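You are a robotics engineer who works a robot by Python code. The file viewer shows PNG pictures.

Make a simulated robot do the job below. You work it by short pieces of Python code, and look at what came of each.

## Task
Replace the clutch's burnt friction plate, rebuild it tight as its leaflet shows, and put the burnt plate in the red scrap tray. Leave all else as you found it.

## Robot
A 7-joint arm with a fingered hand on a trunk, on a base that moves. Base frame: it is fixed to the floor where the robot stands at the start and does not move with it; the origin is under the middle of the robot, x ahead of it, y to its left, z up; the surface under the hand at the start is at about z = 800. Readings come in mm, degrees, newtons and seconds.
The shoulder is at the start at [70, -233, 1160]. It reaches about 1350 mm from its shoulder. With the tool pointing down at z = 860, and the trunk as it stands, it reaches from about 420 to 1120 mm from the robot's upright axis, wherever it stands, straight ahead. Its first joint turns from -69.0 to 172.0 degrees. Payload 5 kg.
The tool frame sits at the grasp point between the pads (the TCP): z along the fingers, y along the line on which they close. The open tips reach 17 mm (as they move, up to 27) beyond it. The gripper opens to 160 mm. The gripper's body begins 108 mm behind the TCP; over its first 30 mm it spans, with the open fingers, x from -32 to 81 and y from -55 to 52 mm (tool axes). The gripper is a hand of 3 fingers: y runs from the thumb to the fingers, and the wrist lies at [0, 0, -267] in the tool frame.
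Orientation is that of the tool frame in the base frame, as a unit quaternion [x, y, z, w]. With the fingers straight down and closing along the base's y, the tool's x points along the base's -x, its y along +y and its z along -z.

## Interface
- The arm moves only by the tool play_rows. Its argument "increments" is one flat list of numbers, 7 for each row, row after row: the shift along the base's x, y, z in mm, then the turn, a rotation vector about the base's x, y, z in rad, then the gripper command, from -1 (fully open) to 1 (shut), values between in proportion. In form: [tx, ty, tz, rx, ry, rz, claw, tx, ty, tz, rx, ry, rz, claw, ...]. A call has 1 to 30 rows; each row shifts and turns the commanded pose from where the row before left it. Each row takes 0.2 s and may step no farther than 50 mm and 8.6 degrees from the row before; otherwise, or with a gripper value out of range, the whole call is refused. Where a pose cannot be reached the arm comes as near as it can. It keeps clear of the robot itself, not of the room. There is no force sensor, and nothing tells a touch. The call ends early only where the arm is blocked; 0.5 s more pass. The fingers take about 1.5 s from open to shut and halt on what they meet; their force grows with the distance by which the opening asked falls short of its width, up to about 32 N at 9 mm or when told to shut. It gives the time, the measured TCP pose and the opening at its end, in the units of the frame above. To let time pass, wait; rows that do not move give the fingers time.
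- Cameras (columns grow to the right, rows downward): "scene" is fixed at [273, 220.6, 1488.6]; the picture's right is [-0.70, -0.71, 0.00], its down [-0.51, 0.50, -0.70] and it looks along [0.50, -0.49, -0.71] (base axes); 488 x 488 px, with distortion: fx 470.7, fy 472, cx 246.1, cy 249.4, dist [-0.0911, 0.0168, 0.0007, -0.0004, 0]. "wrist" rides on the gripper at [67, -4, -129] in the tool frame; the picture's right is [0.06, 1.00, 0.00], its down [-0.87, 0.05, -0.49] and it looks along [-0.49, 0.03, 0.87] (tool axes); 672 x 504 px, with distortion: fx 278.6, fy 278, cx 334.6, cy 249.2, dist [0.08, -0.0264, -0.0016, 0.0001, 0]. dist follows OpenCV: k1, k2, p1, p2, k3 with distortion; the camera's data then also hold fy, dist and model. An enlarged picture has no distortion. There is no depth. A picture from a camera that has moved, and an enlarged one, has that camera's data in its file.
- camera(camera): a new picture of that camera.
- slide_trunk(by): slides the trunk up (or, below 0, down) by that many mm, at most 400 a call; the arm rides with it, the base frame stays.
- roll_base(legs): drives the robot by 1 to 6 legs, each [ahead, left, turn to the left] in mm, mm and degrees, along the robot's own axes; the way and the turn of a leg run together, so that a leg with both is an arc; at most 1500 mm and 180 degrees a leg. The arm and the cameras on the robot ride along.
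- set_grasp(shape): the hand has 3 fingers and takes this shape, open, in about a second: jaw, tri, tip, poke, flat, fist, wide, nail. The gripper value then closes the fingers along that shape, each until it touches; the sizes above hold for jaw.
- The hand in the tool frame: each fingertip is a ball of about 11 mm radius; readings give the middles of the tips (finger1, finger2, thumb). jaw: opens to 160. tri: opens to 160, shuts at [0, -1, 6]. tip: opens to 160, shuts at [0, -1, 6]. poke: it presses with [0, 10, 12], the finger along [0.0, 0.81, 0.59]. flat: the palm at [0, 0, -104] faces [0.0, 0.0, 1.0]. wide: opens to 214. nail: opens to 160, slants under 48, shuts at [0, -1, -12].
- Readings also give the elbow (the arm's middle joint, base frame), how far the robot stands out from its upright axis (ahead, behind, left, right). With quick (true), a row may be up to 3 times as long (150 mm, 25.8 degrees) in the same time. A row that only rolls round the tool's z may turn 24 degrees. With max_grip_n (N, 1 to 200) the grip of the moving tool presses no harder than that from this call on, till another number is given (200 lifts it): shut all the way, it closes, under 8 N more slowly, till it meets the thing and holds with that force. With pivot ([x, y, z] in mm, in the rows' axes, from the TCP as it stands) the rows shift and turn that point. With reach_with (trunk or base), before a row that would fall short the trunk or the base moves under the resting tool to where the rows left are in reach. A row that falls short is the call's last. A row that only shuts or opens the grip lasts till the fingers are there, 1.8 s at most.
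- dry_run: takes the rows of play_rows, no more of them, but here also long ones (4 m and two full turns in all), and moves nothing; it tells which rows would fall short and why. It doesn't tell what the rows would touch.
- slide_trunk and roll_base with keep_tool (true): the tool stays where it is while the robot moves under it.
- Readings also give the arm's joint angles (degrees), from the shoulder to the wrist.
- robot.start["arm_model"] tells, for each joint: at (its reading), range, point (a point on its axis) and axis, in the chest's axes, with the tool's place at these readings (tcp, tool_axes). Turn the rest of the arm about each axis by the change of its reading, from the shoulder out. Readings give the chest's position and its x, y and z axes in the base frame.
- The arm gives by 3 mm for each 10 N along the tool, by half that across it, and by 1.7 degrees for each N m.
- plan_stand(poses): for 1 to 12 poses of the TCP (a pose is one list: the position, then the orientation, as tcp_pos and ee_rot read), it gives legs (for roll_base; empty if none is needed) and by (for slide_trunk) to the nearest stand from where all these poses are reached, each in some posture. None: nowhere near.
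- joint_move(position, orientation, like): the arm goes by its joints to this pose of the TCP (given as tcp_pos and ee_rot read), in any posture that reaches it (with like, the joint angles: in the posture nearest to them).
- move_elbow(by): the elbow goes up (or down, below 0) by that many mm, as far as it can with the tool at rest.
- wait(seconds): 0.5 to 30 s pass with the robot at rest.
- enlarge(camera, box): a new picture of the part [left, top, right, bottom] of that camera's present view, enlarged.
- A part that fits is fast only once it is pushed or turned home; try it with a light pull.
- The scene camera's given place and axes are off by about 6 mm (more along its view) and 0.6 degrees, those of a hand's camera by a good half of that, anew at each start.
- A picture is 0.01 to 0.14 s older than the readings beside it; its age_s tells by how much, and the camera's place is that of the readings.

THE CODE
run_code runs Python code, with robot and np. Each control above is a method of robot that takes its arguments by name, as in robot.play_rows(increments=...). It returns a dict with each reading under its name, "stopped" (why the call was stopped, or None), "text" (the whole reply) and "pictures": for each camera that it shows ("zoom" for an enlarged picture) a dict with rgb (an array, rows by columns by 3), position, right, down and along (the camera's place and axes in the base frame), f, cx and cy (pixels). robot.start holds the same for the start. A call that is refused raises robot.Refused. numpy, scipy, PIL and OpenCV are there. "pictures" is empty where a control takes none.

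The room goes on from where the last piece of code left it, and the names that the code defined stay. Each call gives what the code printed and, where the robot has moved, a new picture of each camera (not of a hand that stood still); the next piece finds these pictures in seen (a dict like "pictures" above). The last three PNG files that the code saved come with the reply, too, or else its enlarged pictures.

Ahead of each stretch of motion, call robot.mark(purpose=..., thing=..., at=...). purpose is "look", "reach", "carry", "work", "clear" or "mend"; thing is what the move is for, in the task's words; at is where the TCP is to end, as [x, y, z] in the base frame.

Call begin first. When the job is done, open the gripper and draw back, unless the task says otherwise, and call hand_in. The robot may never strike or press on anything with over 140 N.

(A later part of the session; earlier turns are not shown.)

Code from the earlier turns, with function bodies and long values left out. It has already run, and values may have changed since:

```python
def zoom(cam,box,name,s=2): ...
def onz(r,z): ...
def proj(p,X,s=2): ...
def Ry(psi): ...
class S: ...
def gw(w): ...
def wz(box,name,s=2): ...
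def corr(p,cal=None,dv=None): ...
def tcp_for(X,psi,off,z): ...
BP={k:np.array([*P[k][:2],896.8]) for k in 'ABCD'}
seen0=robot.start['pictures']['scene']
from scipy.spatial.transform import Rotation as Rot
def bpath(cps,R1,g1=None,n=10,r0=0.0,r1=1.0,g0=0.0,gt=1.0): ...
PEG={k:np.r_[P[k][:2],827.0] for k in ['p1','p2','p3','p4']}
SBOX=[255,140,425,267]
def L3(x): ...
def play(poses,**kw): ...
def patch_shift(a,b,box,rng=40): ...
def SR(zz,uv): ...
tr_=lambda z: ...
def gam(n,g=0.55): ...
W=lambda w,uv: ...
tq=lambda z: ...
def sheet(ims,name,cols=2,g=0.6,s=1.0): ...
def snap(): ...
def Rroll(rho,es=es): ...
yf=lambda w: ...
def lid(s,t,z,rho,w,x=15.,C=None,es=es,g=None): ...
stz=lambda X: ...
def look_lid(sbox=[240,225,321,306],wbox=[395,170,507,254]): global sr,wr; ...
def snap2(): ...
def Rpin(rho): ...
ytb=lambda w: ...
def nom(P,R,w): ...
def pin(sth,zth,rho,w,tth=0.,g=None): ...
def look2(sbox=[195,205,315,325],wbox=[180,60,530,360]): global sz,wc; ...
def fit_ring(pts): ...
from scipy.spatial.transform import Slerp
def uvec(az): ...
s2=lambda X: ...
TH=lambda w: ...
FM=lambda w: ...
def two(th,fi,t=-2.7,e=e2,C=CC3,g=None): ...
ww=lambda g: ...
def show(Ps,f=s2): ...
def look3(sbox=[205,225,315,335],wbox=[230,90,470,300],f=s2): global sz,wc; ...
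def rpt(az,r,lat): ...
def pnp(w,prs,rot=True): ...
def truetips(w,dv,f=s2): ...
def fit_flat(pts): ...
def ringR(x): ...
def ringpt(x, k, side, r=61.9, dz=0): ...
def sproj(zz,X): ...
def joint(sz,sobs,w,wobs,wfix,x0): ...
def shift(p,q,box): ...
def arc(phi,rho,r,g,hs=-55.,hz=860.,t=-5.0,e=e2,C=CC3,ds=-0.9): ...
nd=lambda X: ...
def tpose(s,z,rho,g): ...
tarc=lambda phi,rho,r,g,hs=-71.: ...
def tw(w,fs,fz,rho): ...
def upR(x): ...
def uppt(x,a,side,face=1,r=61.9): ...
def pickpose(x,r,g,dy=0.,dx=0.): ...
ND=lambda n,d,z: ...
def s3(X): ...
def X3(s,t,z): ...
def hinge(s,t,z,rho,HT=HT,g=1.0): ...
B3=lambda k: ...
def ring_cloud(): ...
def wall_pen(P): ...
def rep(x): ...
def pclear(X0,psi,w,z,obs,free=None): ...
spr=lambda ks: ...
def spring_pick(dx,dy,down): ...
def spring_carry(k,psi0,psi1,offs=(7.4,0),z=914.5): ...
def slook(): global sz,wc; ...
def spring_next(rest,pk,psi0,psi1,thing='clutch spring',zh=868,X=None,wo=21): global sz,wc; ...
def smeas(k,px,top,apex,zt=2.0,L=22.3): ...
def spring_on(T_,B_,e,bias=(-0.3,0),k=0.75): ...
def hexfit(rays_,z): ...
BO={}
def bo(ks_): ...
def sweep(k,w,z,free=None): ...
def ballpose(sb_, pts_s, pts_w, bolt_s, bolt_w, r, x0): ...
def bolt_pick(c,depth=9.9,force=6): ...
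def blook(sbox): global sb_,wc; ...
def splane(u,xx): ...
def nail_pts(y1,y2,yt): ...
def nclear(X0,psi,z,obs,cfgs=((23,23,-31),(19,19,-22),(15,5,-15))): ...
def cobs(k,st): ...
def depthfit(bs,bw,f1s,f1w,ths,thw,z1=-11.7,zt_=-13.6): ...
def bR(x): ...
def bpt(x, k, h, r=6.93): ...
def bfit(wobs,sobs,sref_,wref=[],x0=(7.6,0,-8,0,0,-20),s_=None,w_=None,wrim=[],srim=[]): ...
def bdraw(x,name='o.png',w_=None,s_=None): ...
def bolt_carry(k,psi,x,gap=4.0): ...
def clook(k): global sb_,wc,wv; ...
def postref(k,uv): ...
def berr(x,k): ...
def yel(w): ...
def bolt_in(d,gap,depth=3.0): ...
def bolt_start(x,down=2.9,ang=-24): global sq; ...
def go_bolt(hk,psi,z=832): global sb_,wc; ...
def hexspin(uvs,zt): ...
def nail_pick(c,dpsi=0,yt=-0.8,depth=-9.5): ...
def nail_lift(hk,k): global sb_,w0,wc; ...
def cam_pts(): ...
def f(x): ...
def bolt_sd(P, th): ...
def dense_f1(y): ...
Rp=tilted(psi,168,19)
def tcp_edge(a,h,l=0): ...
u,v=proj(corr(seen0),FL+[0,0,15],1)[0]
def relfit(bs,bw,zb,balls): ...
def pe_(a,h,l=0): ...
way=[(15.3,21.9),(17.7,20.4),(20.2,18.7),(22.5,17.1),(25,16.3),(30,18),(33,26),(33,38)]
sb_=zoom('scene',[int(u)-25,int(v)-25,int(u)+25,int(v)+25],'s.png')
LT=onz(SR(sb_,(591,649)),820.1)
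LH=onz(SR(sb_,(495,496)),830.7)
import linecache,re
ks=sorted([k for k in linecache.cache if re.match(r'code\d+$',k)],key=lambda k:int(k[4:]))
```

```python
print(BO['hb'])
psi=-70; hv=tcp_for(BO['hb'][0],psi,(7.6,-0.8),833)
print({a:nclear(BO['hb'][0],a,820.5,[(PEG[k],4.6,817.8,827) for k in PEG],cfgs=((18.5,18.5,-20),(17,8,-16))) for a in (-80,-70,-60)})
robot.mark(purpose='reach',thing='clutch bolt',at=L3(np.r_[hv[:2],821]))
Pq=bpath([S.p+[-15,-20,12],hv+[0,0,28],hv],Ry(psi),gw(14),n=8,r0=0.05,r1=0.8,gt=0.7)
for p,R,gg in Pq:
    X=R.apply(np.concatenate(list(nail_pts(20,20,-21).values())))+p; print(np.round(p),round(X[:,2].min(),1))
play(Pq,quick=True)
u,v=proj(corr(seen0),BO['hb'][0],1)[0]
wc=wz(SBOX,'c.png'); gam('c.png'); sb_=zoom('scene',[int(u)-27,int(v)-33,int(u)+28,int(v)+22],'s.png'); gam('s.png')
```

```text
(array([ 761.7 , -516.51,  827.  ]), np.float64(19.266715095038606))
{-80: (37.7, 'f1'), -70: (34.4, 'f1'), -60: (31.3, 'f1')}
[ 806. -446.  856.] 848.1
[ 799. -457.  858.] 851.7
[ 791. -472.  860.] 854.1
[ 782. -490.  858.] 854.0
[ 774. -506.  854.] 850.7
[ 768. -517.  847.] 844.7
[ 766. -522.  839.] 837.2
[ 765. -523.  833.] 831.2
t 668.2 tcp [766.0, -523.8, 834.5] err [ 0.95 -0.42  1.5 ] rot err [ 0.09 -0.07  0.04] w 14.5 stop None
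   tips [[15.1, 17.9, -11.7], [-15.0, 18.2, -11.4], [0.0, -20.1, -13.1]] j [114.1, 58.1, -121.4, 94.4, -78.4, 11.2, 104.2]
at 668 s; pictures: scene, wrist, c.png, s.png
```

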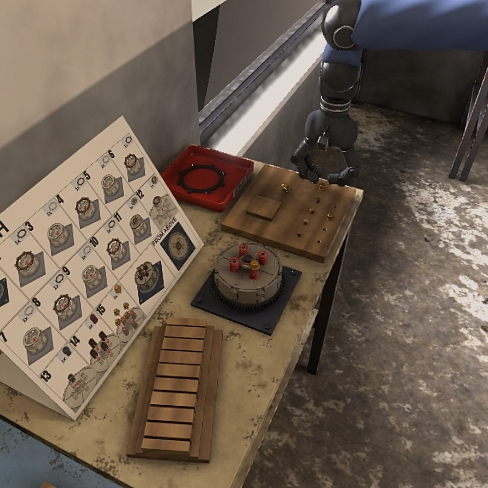

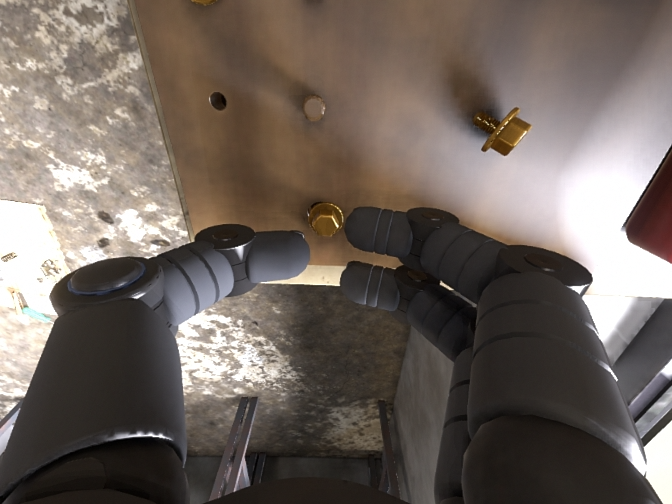

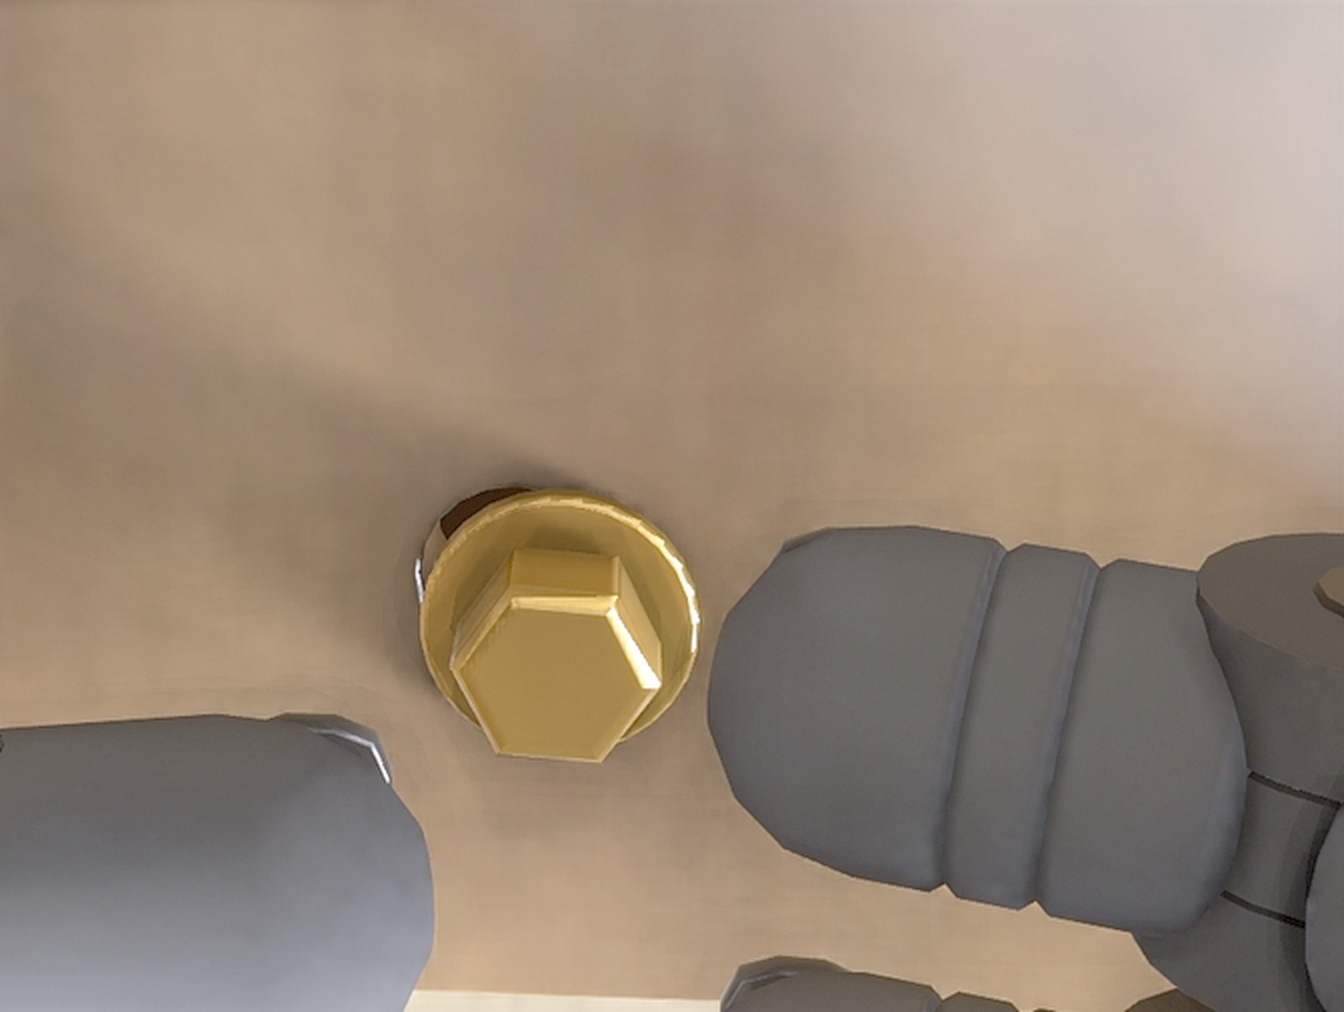

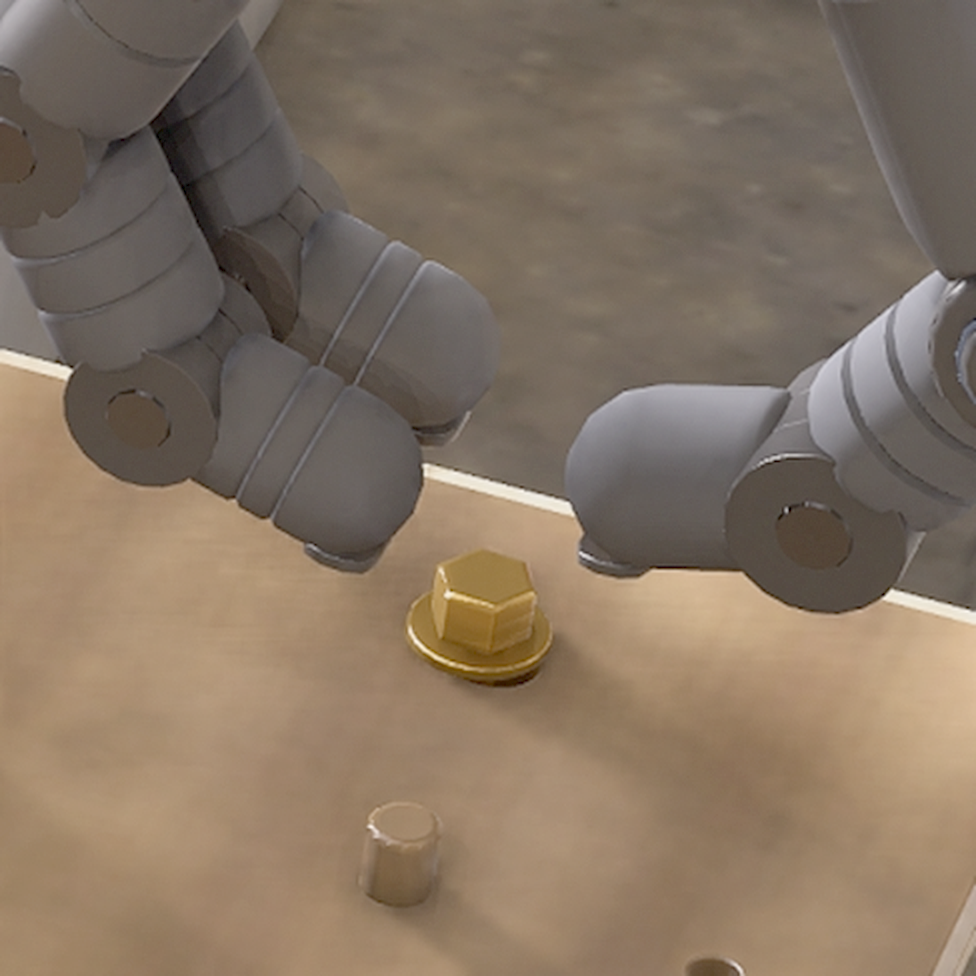

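```python
cb,xx=depthfit((485,576),(556,680),[(421,475),(405,418),(408,522)],[(708,700),(728,612),(785,848)],[(565,475),(588,415),(578,525)],[(434,915),(398,795),(418,990)])
print(cb,hexspin([(513,596),(618,596),(663,686),(603,762),(498,755),(450,668)],cb[2]+0.6))
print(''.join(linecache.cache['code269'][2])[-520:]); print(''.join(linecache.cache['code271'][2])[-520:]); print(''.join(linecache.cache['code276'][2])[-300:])
```

```text
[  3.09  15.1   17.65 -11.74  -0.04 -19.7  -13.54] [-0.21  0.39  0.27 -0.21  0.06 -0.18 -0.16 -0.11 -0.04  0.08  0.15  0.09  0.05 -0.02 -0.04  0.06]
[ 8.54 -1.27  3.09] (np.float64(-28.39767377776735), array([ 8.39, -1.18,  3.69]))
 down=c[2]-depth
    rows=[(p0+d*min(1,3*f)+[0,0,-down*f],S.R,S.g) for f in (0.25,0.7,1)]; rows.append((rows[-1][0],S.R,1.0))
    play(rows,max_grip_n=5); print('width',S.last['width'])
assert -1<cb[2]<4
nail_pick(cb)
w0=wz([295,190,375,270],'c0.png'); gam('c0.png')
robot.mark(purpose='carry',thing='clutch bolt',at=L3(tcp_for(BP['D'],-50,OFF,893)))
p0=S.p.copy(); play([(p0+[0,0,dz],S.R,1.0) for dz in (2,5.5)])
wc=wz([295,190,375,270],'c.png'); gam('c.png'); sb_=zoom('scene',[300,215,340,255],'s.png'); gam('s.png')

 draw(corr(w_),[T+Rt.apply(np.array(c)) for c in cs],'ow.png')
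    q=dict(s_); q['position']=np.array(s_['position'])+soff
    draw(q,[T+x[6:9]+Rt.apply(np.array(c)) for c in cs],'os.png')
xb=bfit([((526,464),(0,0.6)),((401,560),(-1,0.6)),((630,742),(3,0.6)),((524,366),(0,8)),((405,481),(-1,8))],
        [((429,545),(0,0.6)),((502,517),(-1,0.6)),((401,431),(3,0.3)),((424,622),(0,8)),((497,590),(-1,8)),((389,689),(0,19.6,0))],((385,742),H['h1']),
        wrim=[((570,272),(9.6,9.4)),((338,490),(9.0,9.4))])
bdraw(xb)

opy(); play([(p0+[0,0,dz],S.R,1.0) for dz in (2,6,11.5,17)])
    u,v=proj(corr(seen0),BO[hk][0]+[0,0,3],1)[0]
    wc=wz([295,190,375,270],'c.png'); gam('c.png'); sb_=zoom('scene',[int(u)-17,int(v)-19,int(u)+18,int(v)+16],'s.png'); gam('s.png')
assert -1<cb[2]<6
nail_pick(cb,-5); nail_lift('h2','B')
at 668 s; pictures: none, as the robot has not moved
```

```python
nail_pick(cb,0,depth=-6.5); nail_lift('hb','A')
```

```text
t 670.0 tcp [764.7, -522.7, 824.0] err [ 0.41 -0.05  0.59] rot err [ 0.09 -0.07  0.04] w 3.3 stop None
   tips [[14.3, 12.7, -11.1], [-15.5, 9.9, -12.3], [0.3, -14.5, -12.7]] j [113.3, 58.1, -121.3, 94.4, -77.8, 10.7, 104.3]
width 3.3
t 671.3 tcp [763.5, -522.8, 840.4] err [-0.79 -0.15 -0.01] rot err [ 0.09 -0.07  0.04] w 2.2 stop None
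   tips [[14.9, 12.7, -10.8], [-15.3, 8.0, -12.9], [0.2, -13.8, -13.6]] j [114.8, 58.0, -121.7, 94.6, -78.6, 11.6, 104.3]
at 671 s; pictures: scene, wrist, c0.png, c.png, s.png
```

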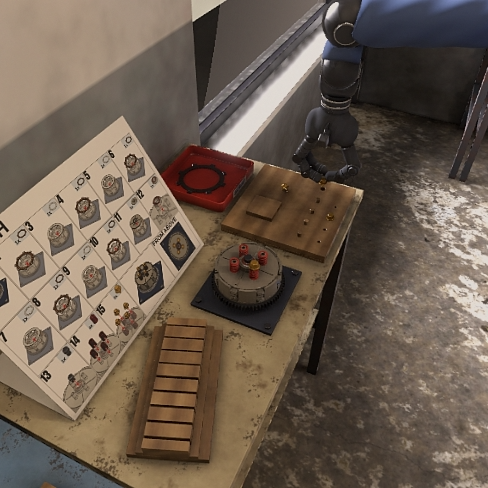

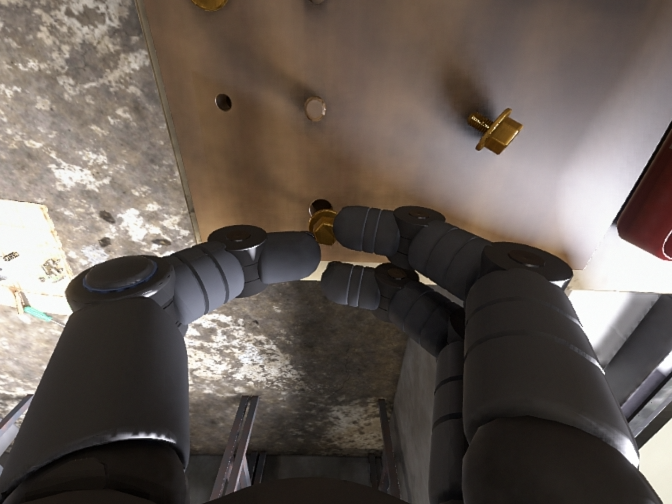

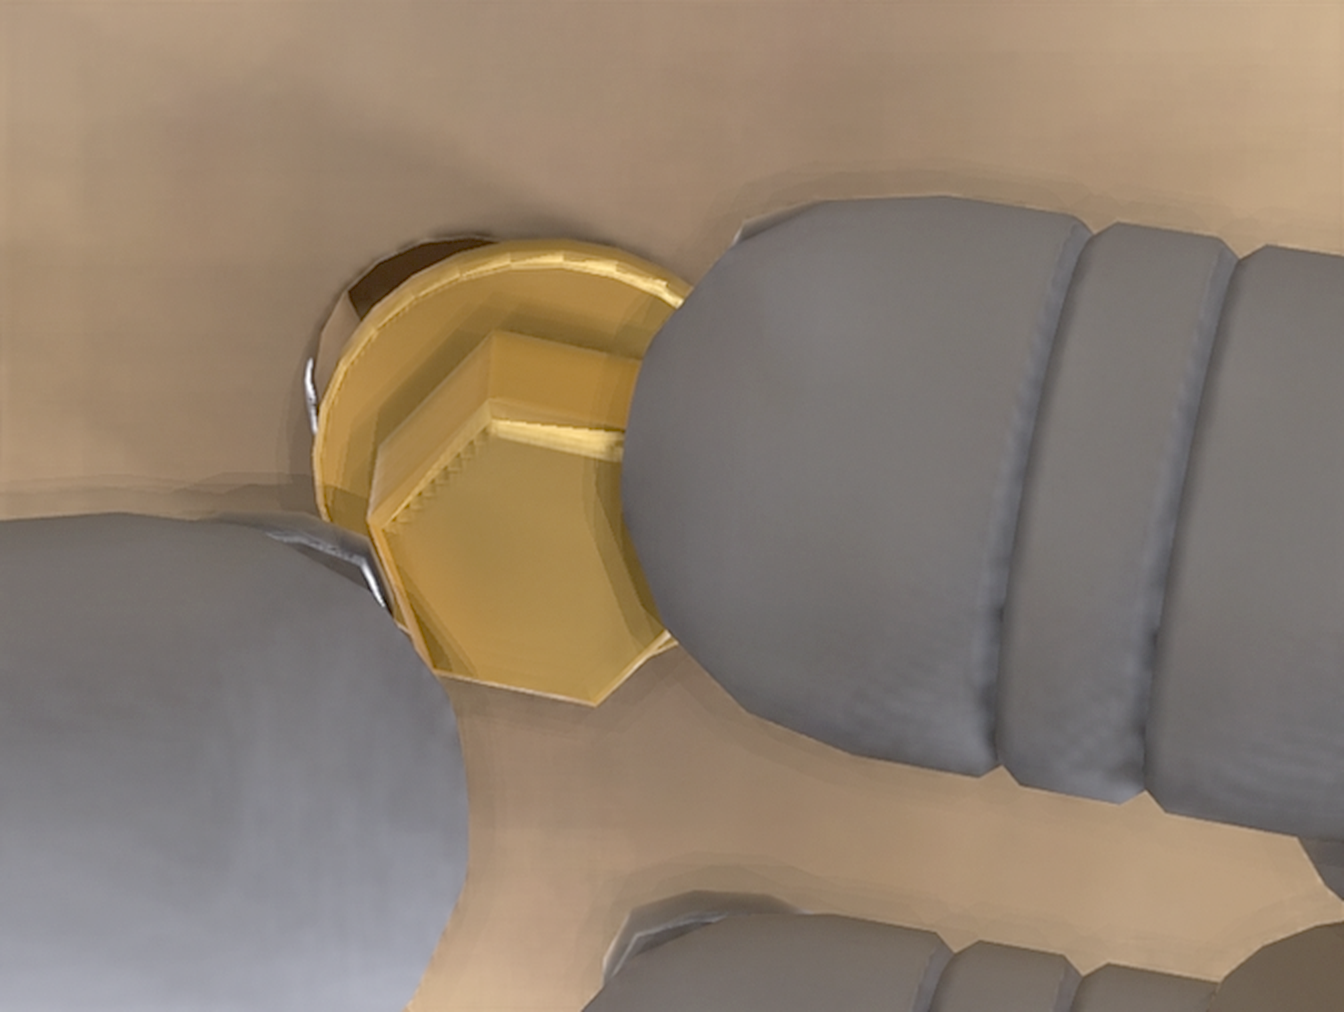

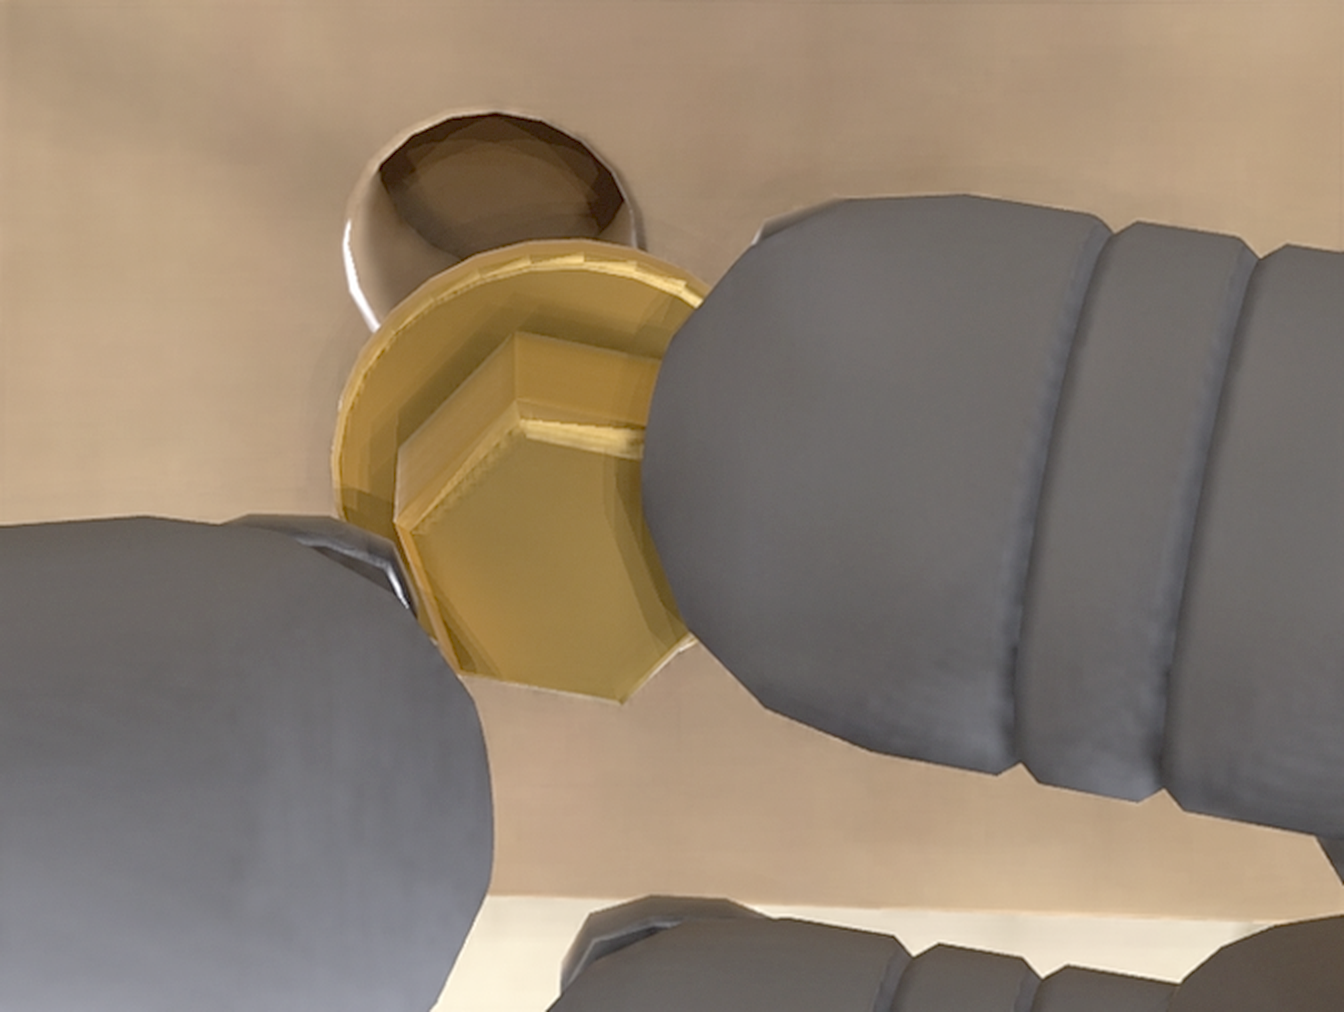

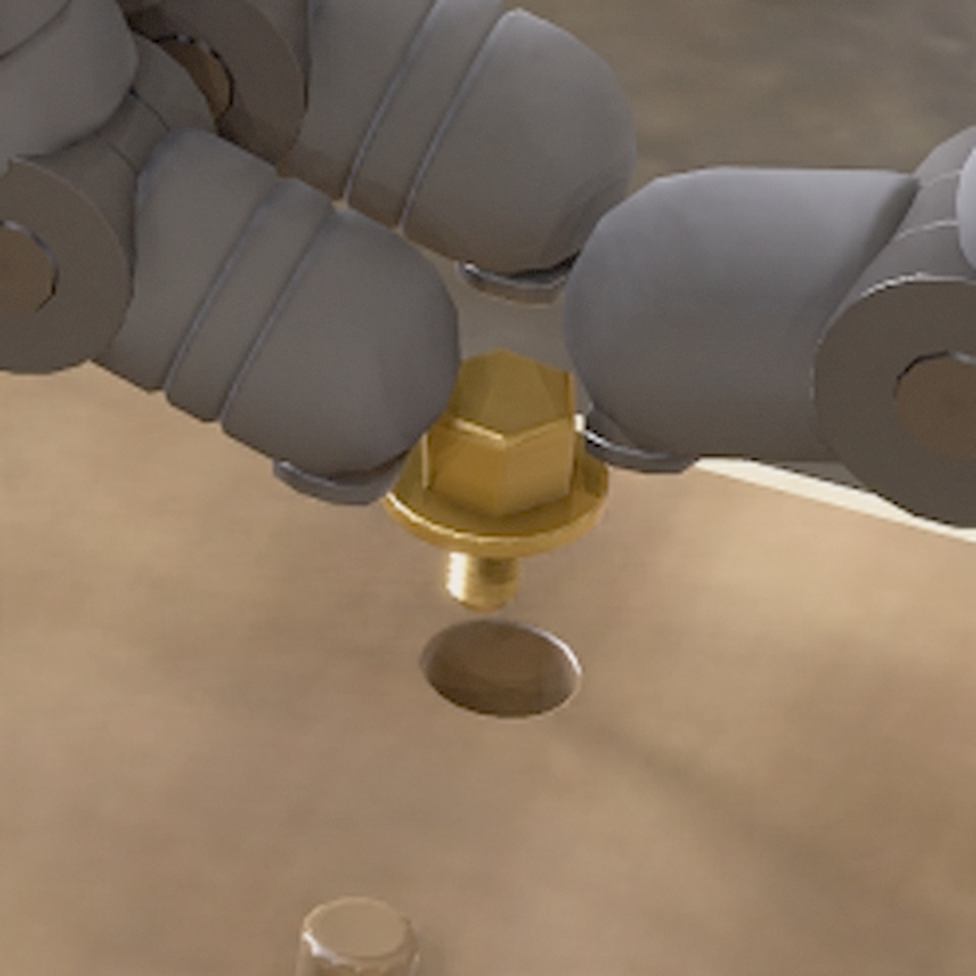

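```python
HB=np.array([757.9,-516.4,817.8])
wo_=[((517,408),(0,0.6)),((395,522),(-1,0.6)),((623,703),(3,0.6)),((465,678),(4,0.6)),((515,332),(0,8)),((398,450),(-1,8))]
wr_=[((560,238),(9.6,9.5)),((331,465),(9.0,9.5))]
xb=bfit(wo_,[((503,442),(0,0.6)),((576,414),(-1,0.6)),((428,422),(1,0.6)),((500,349),(3,0.4)),((500,516),(0,8)),((570,488),(-1,8)),((426,490),(1,8)),((480,598),(0,20.6,0))],((501,668),HB),wrim=wr_,x0=(7,0,-6,0,0,-20))
hbw=[onz(SR(sb_,q),817.8) for q in ((421,664),(581,672),(501,668))]; print(np.linalg.norm(hbw[0]-hbw[1]),hbw[2])
print({a:nclear(BP['A'],a,895,cobs('A',dict(D=5.2)),cfgs=((18.5,18.5,-20),(13,8,-14))) for a in range(-85,-35,10)})
```

```text
top [ 7.55  0.02 -4.96] tilt [3.7 1.4] spin -21 tip [ 8.07 -1.3  15.59] dv [-0.12 -0.55  0.3 ] rms 0.84
13.299705249672229 [ 757.48 -514.49  817.8 ]
{-85: (8.5, 'th'), -75: (8.7, 'th'), -65: (8.7, 'th'), -55: (9.9, 'th'), -45: (12.5, 'th')}
at 671 s; pictures: none, as the robot has not moved
```

```python
bolt_carry('A',-55,xb,gap=4.5); clook('A')
```

```text
[(332, 837), (323, 852), (304, 869), (273, 884), (233, 897), (187, 906), (142, 912), (101, 914), (68, 914), (46, 911), (34, 906), (29, 901), (27, 896), (27, 892)]
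t 674.5 tcp [706.9, -210.3, 909.4] err [ 1.4  -1.07  2.06] rot err [0.13 0.19 0.08] w 2.2 stop None
   tips [[15.6, 12.4, -10.7], [-15.3, 8.0, -12.9], [-0.2, -14.8, -13.7]] j [120.8, 40.4, -118.6, 116.2, -71.0, 13.8, 128.1]
at 674 s; pictures: scene, wrist, v.png, c.png, s.png
```

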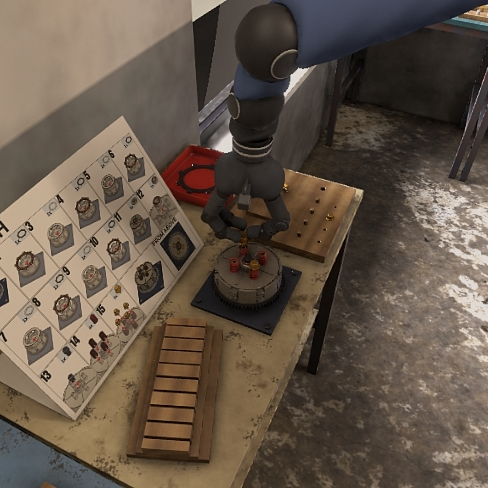

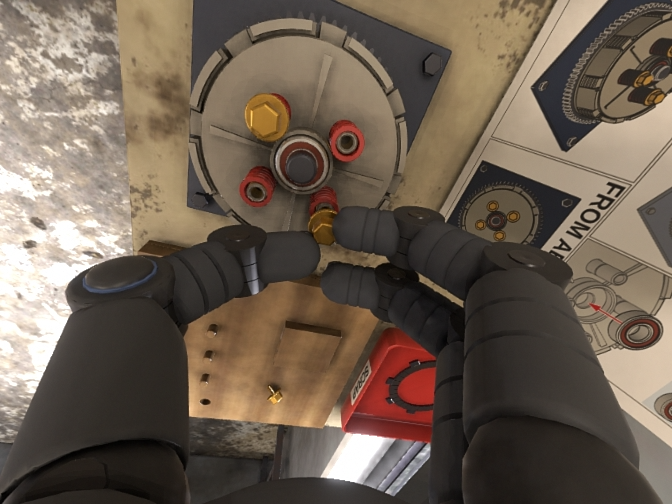

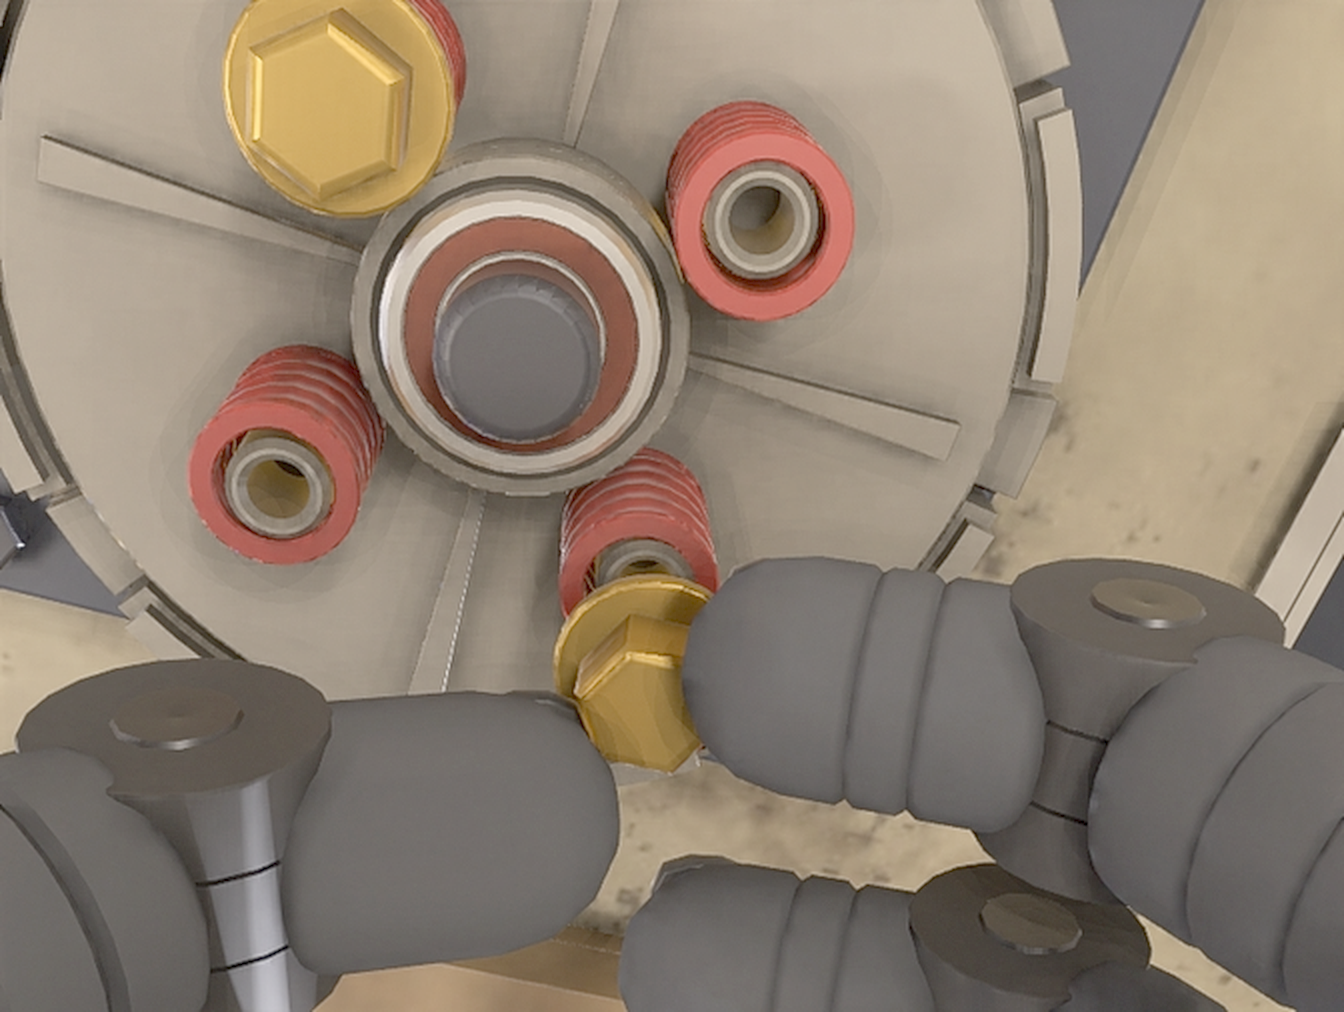

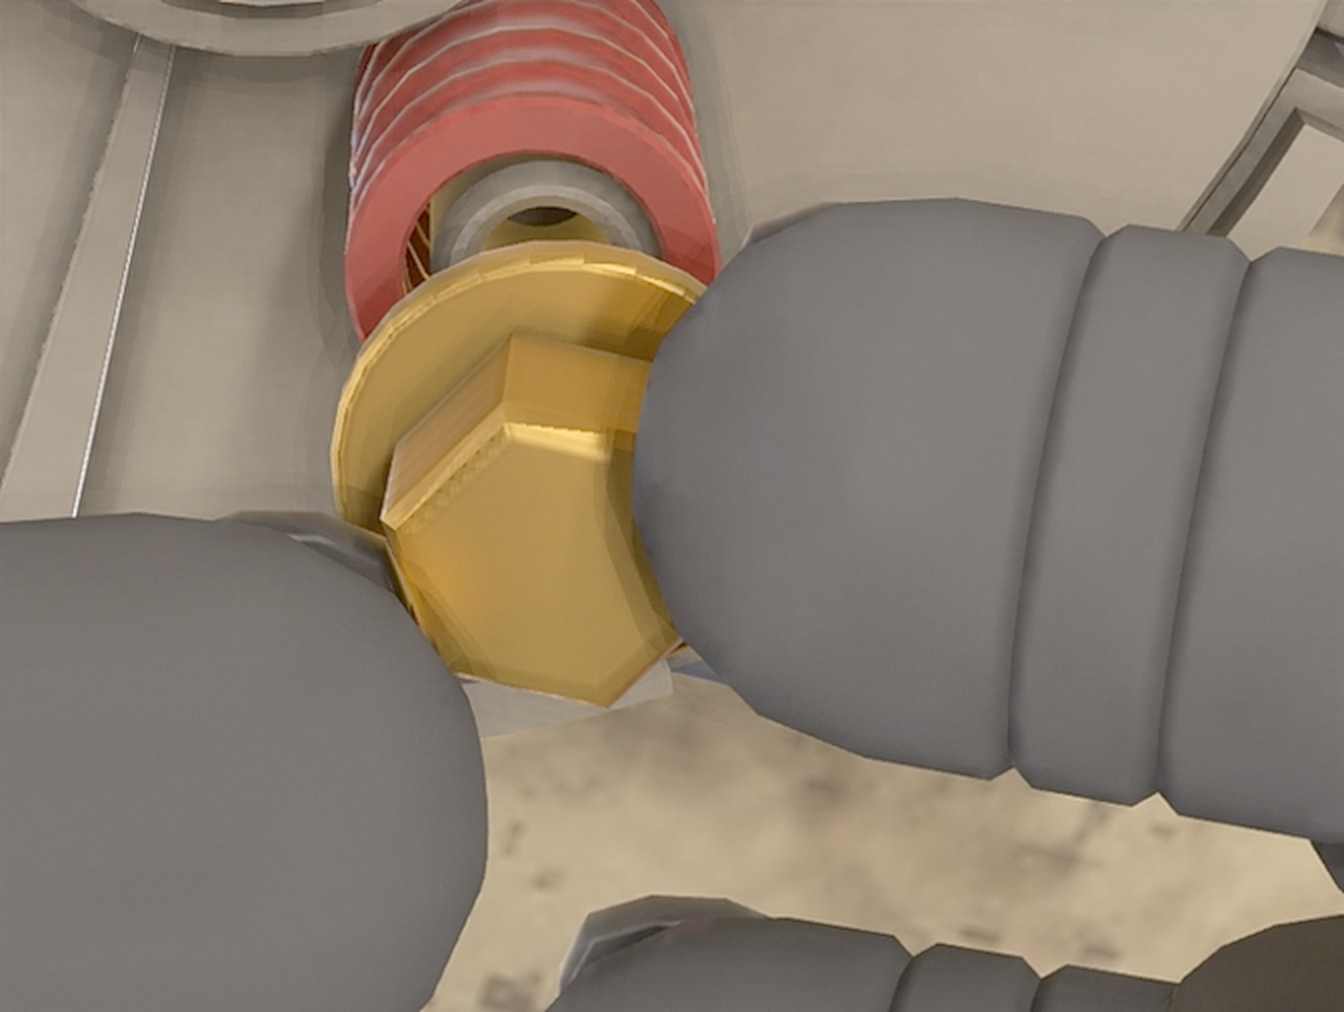

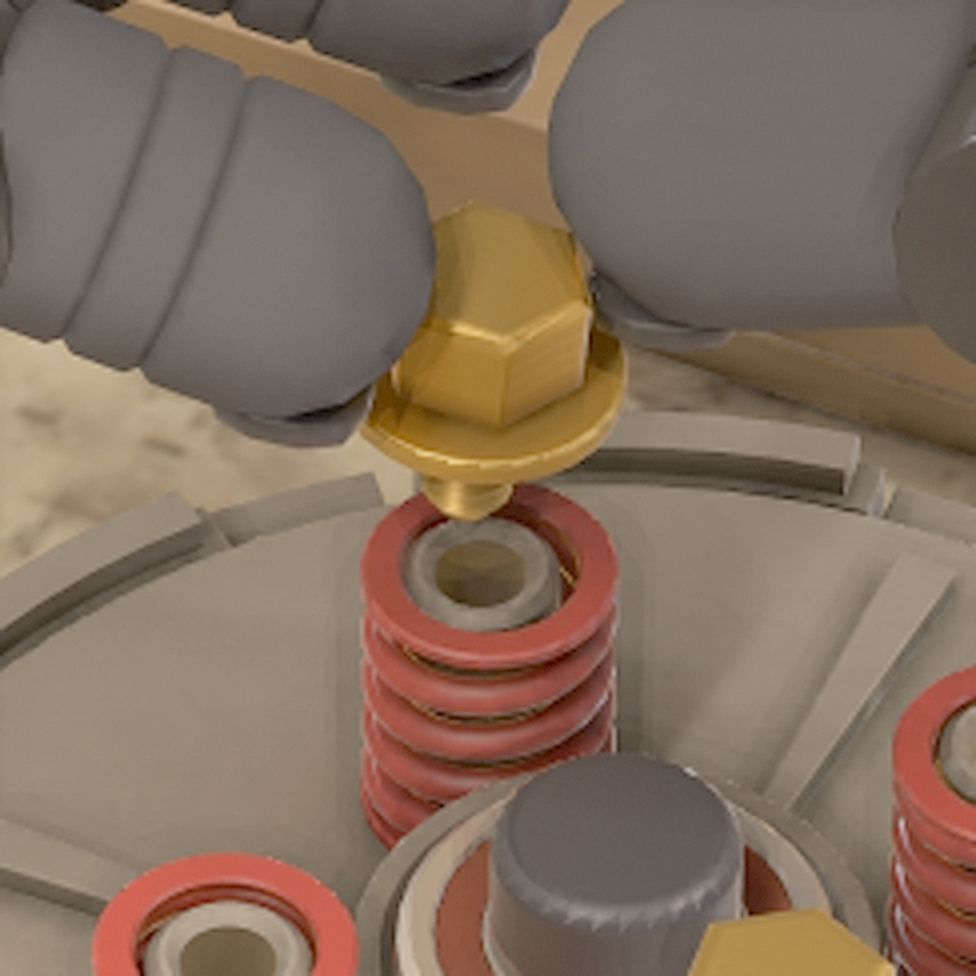

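```python
wo_=[((503,410),(0,0.6)),((381,522),(-1,0.6)),((609,708),(3,0.6)),((452,678),(4,0.6)),((511,334),(0,8)),((394,448),(-1,8))]
wr_=[((560,239),(9.6,9.5)),((331,465),(9.0,9.5))]
xb=bfit(wo_,[((502,345),(0,0.6)),((592,306),(-1,0.6)),((477,204),(3,0.4)),((501,425),(0,8)),((583,383),(-1,8)),((467,503),(0,20.6,0))],((480,574),B3('A')),
        wref=postref('A',(546,207))+[(wv,(762,219),B3('C')),(wv,(279,485),B3('B'))],wrim=wr_,srim=[((628,375),(8.8,9.5)),((482,484),(9.6,9.5)),((362,428),(8.8,9.5))],x0=xb[:6])
et_,eh_=berr(xb,'A')
print('tool axes',wc['Rt'].apply([1,0,0]),wc['Rt'].apply([0,1,0]))
print('err in tool xy', wc['Rt'].inv().apply([et_[0],et_[1],0]))
```

```text
top [ 7.48 -0.58 -5.38] tilt [0.4 2.4] spin -21 tip [ 8.34 -0.72 15.2 ] dv [-0.59  0.77  1.22] rms 0.92
tip-post [ 1.22 -0.32  5.7 ] top-post [ 0.55 -1.27 26.27] true-cmd [ 1.  -0.9  0.8]
tool axes [-0.57  0.82 -0.02] [0.82 0.57 0.06]
err in tool xy [-0.96  0.82  0.07]
at 674 s; pictures: none, as the robot has not moved
```

```python
R1=Rot.from_rotvec(np.cross((eh_-et_)/np.linalg.norm(eh_-et_),[0,0,1])*0.7)*S.R
tipt=bpt(xb,0,20.6,0); tip0=S.p+S.R.apply(tipt); d=np.array([-1.35,0.15,-5.0])
c0=yel(wc); sl=Slerp([0,1],Rot.concatenate([S.R,R1]))
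play([(tip0+d*np.array([a,a,b])-sl(a).apply(tipt),sl(a),1.0) for a,b in ((0.7,0.3),(1,0.75),(1,1))])
clook('A'); print(yel(wc)-c0)
```

```text
t 675.4 tcp [704.8, -208.2, 903.3] err [0.29 0.37 0.86] rot err [0.07 0.13 0.02] w 2.2 stop None
   tips [[15.6, 12.4, -10.7], [-15.3, 8.0, -12.9], [-0.2, -14.8, -13.7]] j [120.4, 38.9, -118.9, 115.4, -72.3, 14.5, 128.3]
[ -5.53 -12.22 -30.54]
at 675 s; pictures: scene, wrist, v.png, c.png, s.png
```

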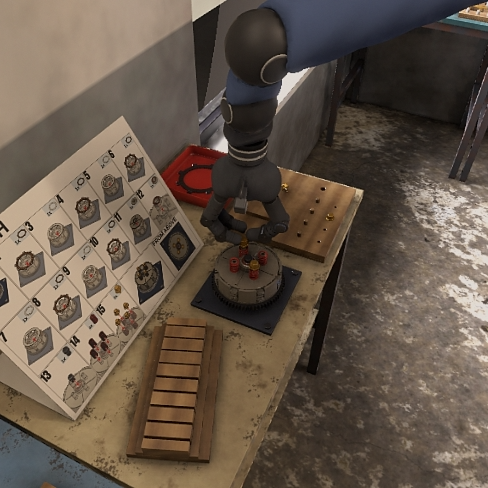

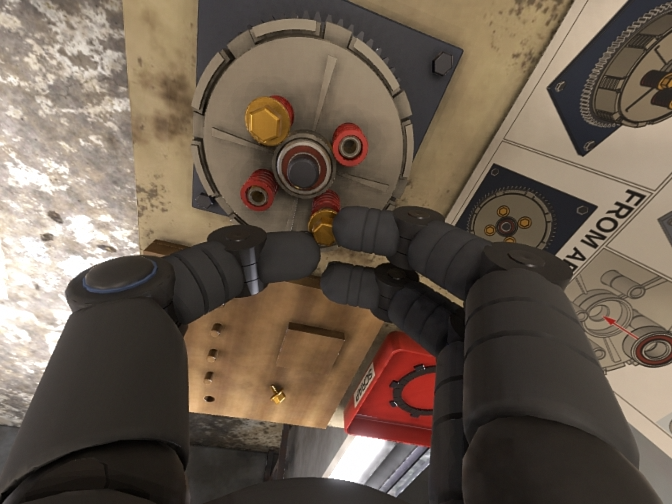

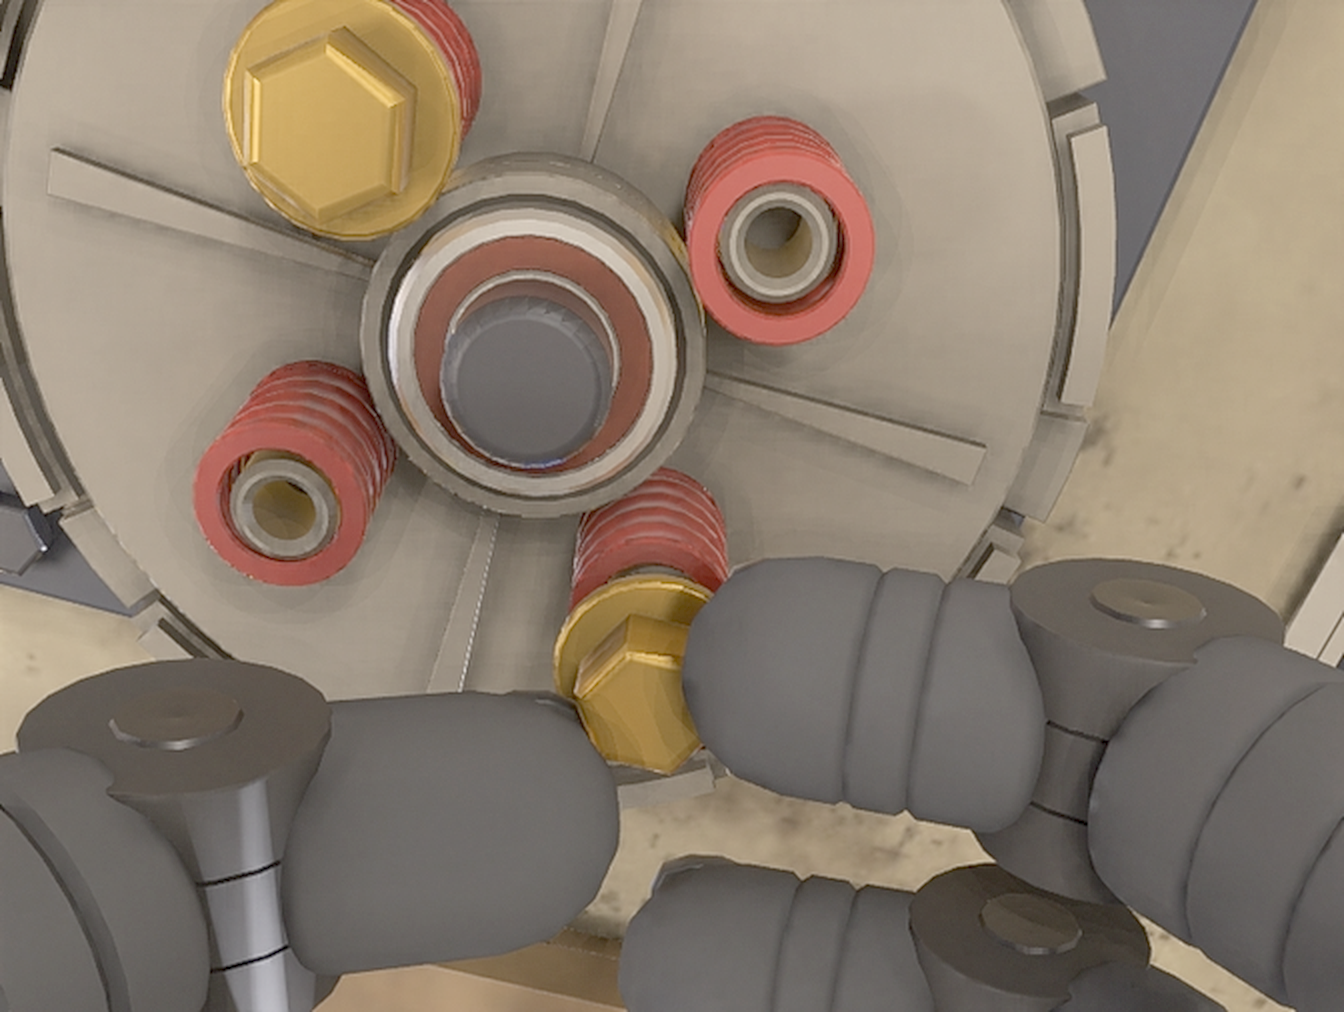

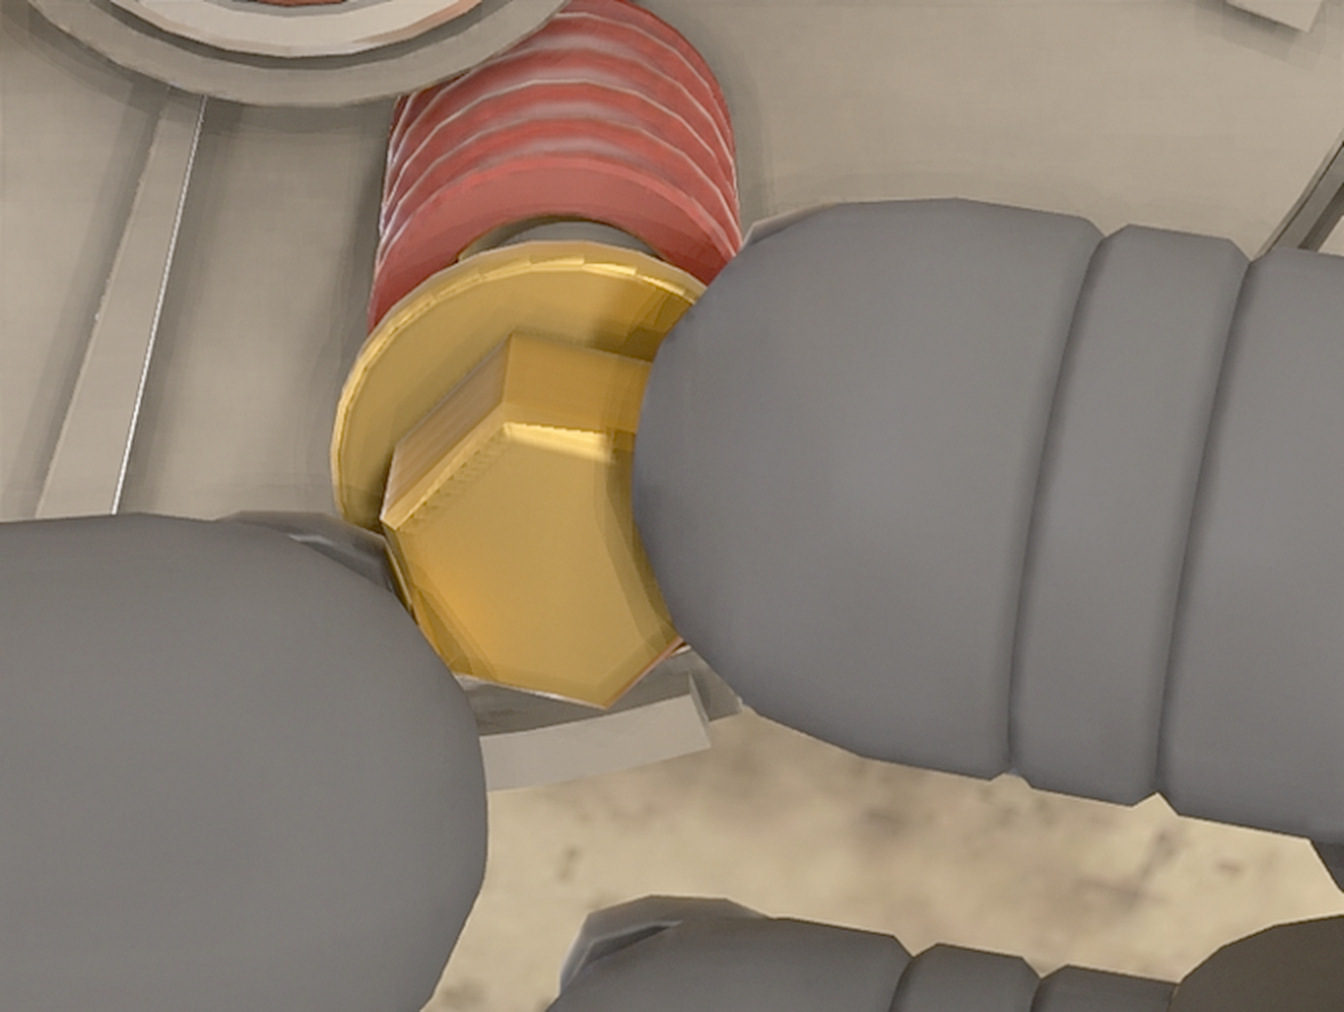

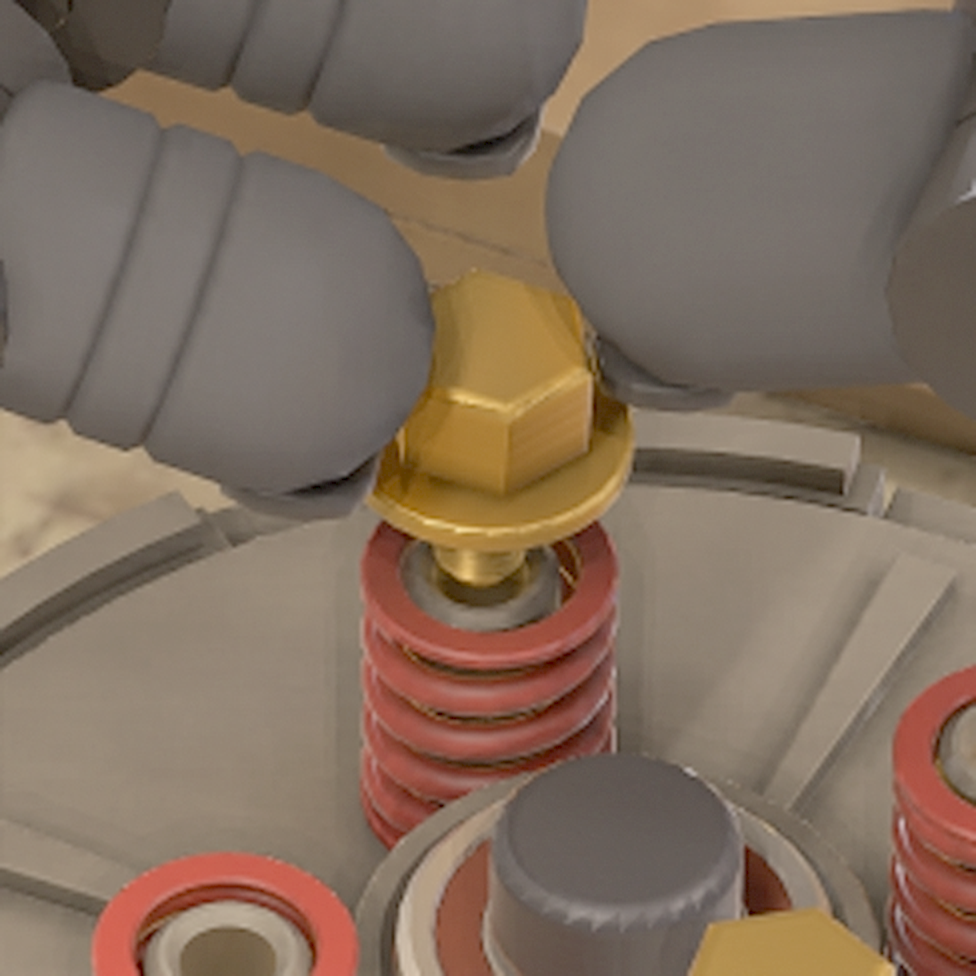

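```python
xb=bfit(wo_,[((508,413),(0,0.6)),((596,371),(-1,0.6)),((478,270),(3,0.4)),((507,493),(0,8)),((590,448),(-1,8)),((481,570),(0,20.6,0))],((480,574),B3('A')),
        wref=[(wv,(778,241),B3('C')),(wv,(283,507),B3('B'))],wrim=wr_,srim=[((634,440),(8.8,9.5)),((490,550),(9.6,9.5)),((368,497),(8.8,9.5))],x0=xb[:6])
et_,eh_=berr(xb,'A')
assert np.abs(et_[:2]).max()<1.0
p0=S.p.copy(); d=np.array([-et_[0]*0.6,-et_[1]*0.6,0])
play([(p0+d+[0,0,-z_],S.R,1.0) for z_ in (1.2,2.6)])
w1=wc; clook('A'); print(patch_shift(w1,wc,(380,330,620,700),rng=30))
```

```text
top [ 7.45 -0.59 -5.33] tilt [0.3 2.7] spin -21 tip [ 8.4  -0.69 15.25] dv [0.02 0.59 1.52] rms 0.87
tip-post [-0.05 -0.25  0.64] top-post [-0.28 -0.7  21.23] true-cmd [ 1.1 -1.1  0.7]
t 676.2 tcp [705.1, -209.3, 899.8] err [ 0.56 -0.88 -0.04] rot err [0.12 0.23 0.13] w 2.2 stop None
   tips [[15.6, 12.4, -10.7], [-15.3, 8.0, -12.9], [-0.2, -14.8, -13.7]] j [120.2, 38.9, -119.0, 115.4, -72.2, 14.2, 128.3]
(0, 0, 0.97)
at 676 s; pictures: scene, wrist, v.png, c.png, s.png
```

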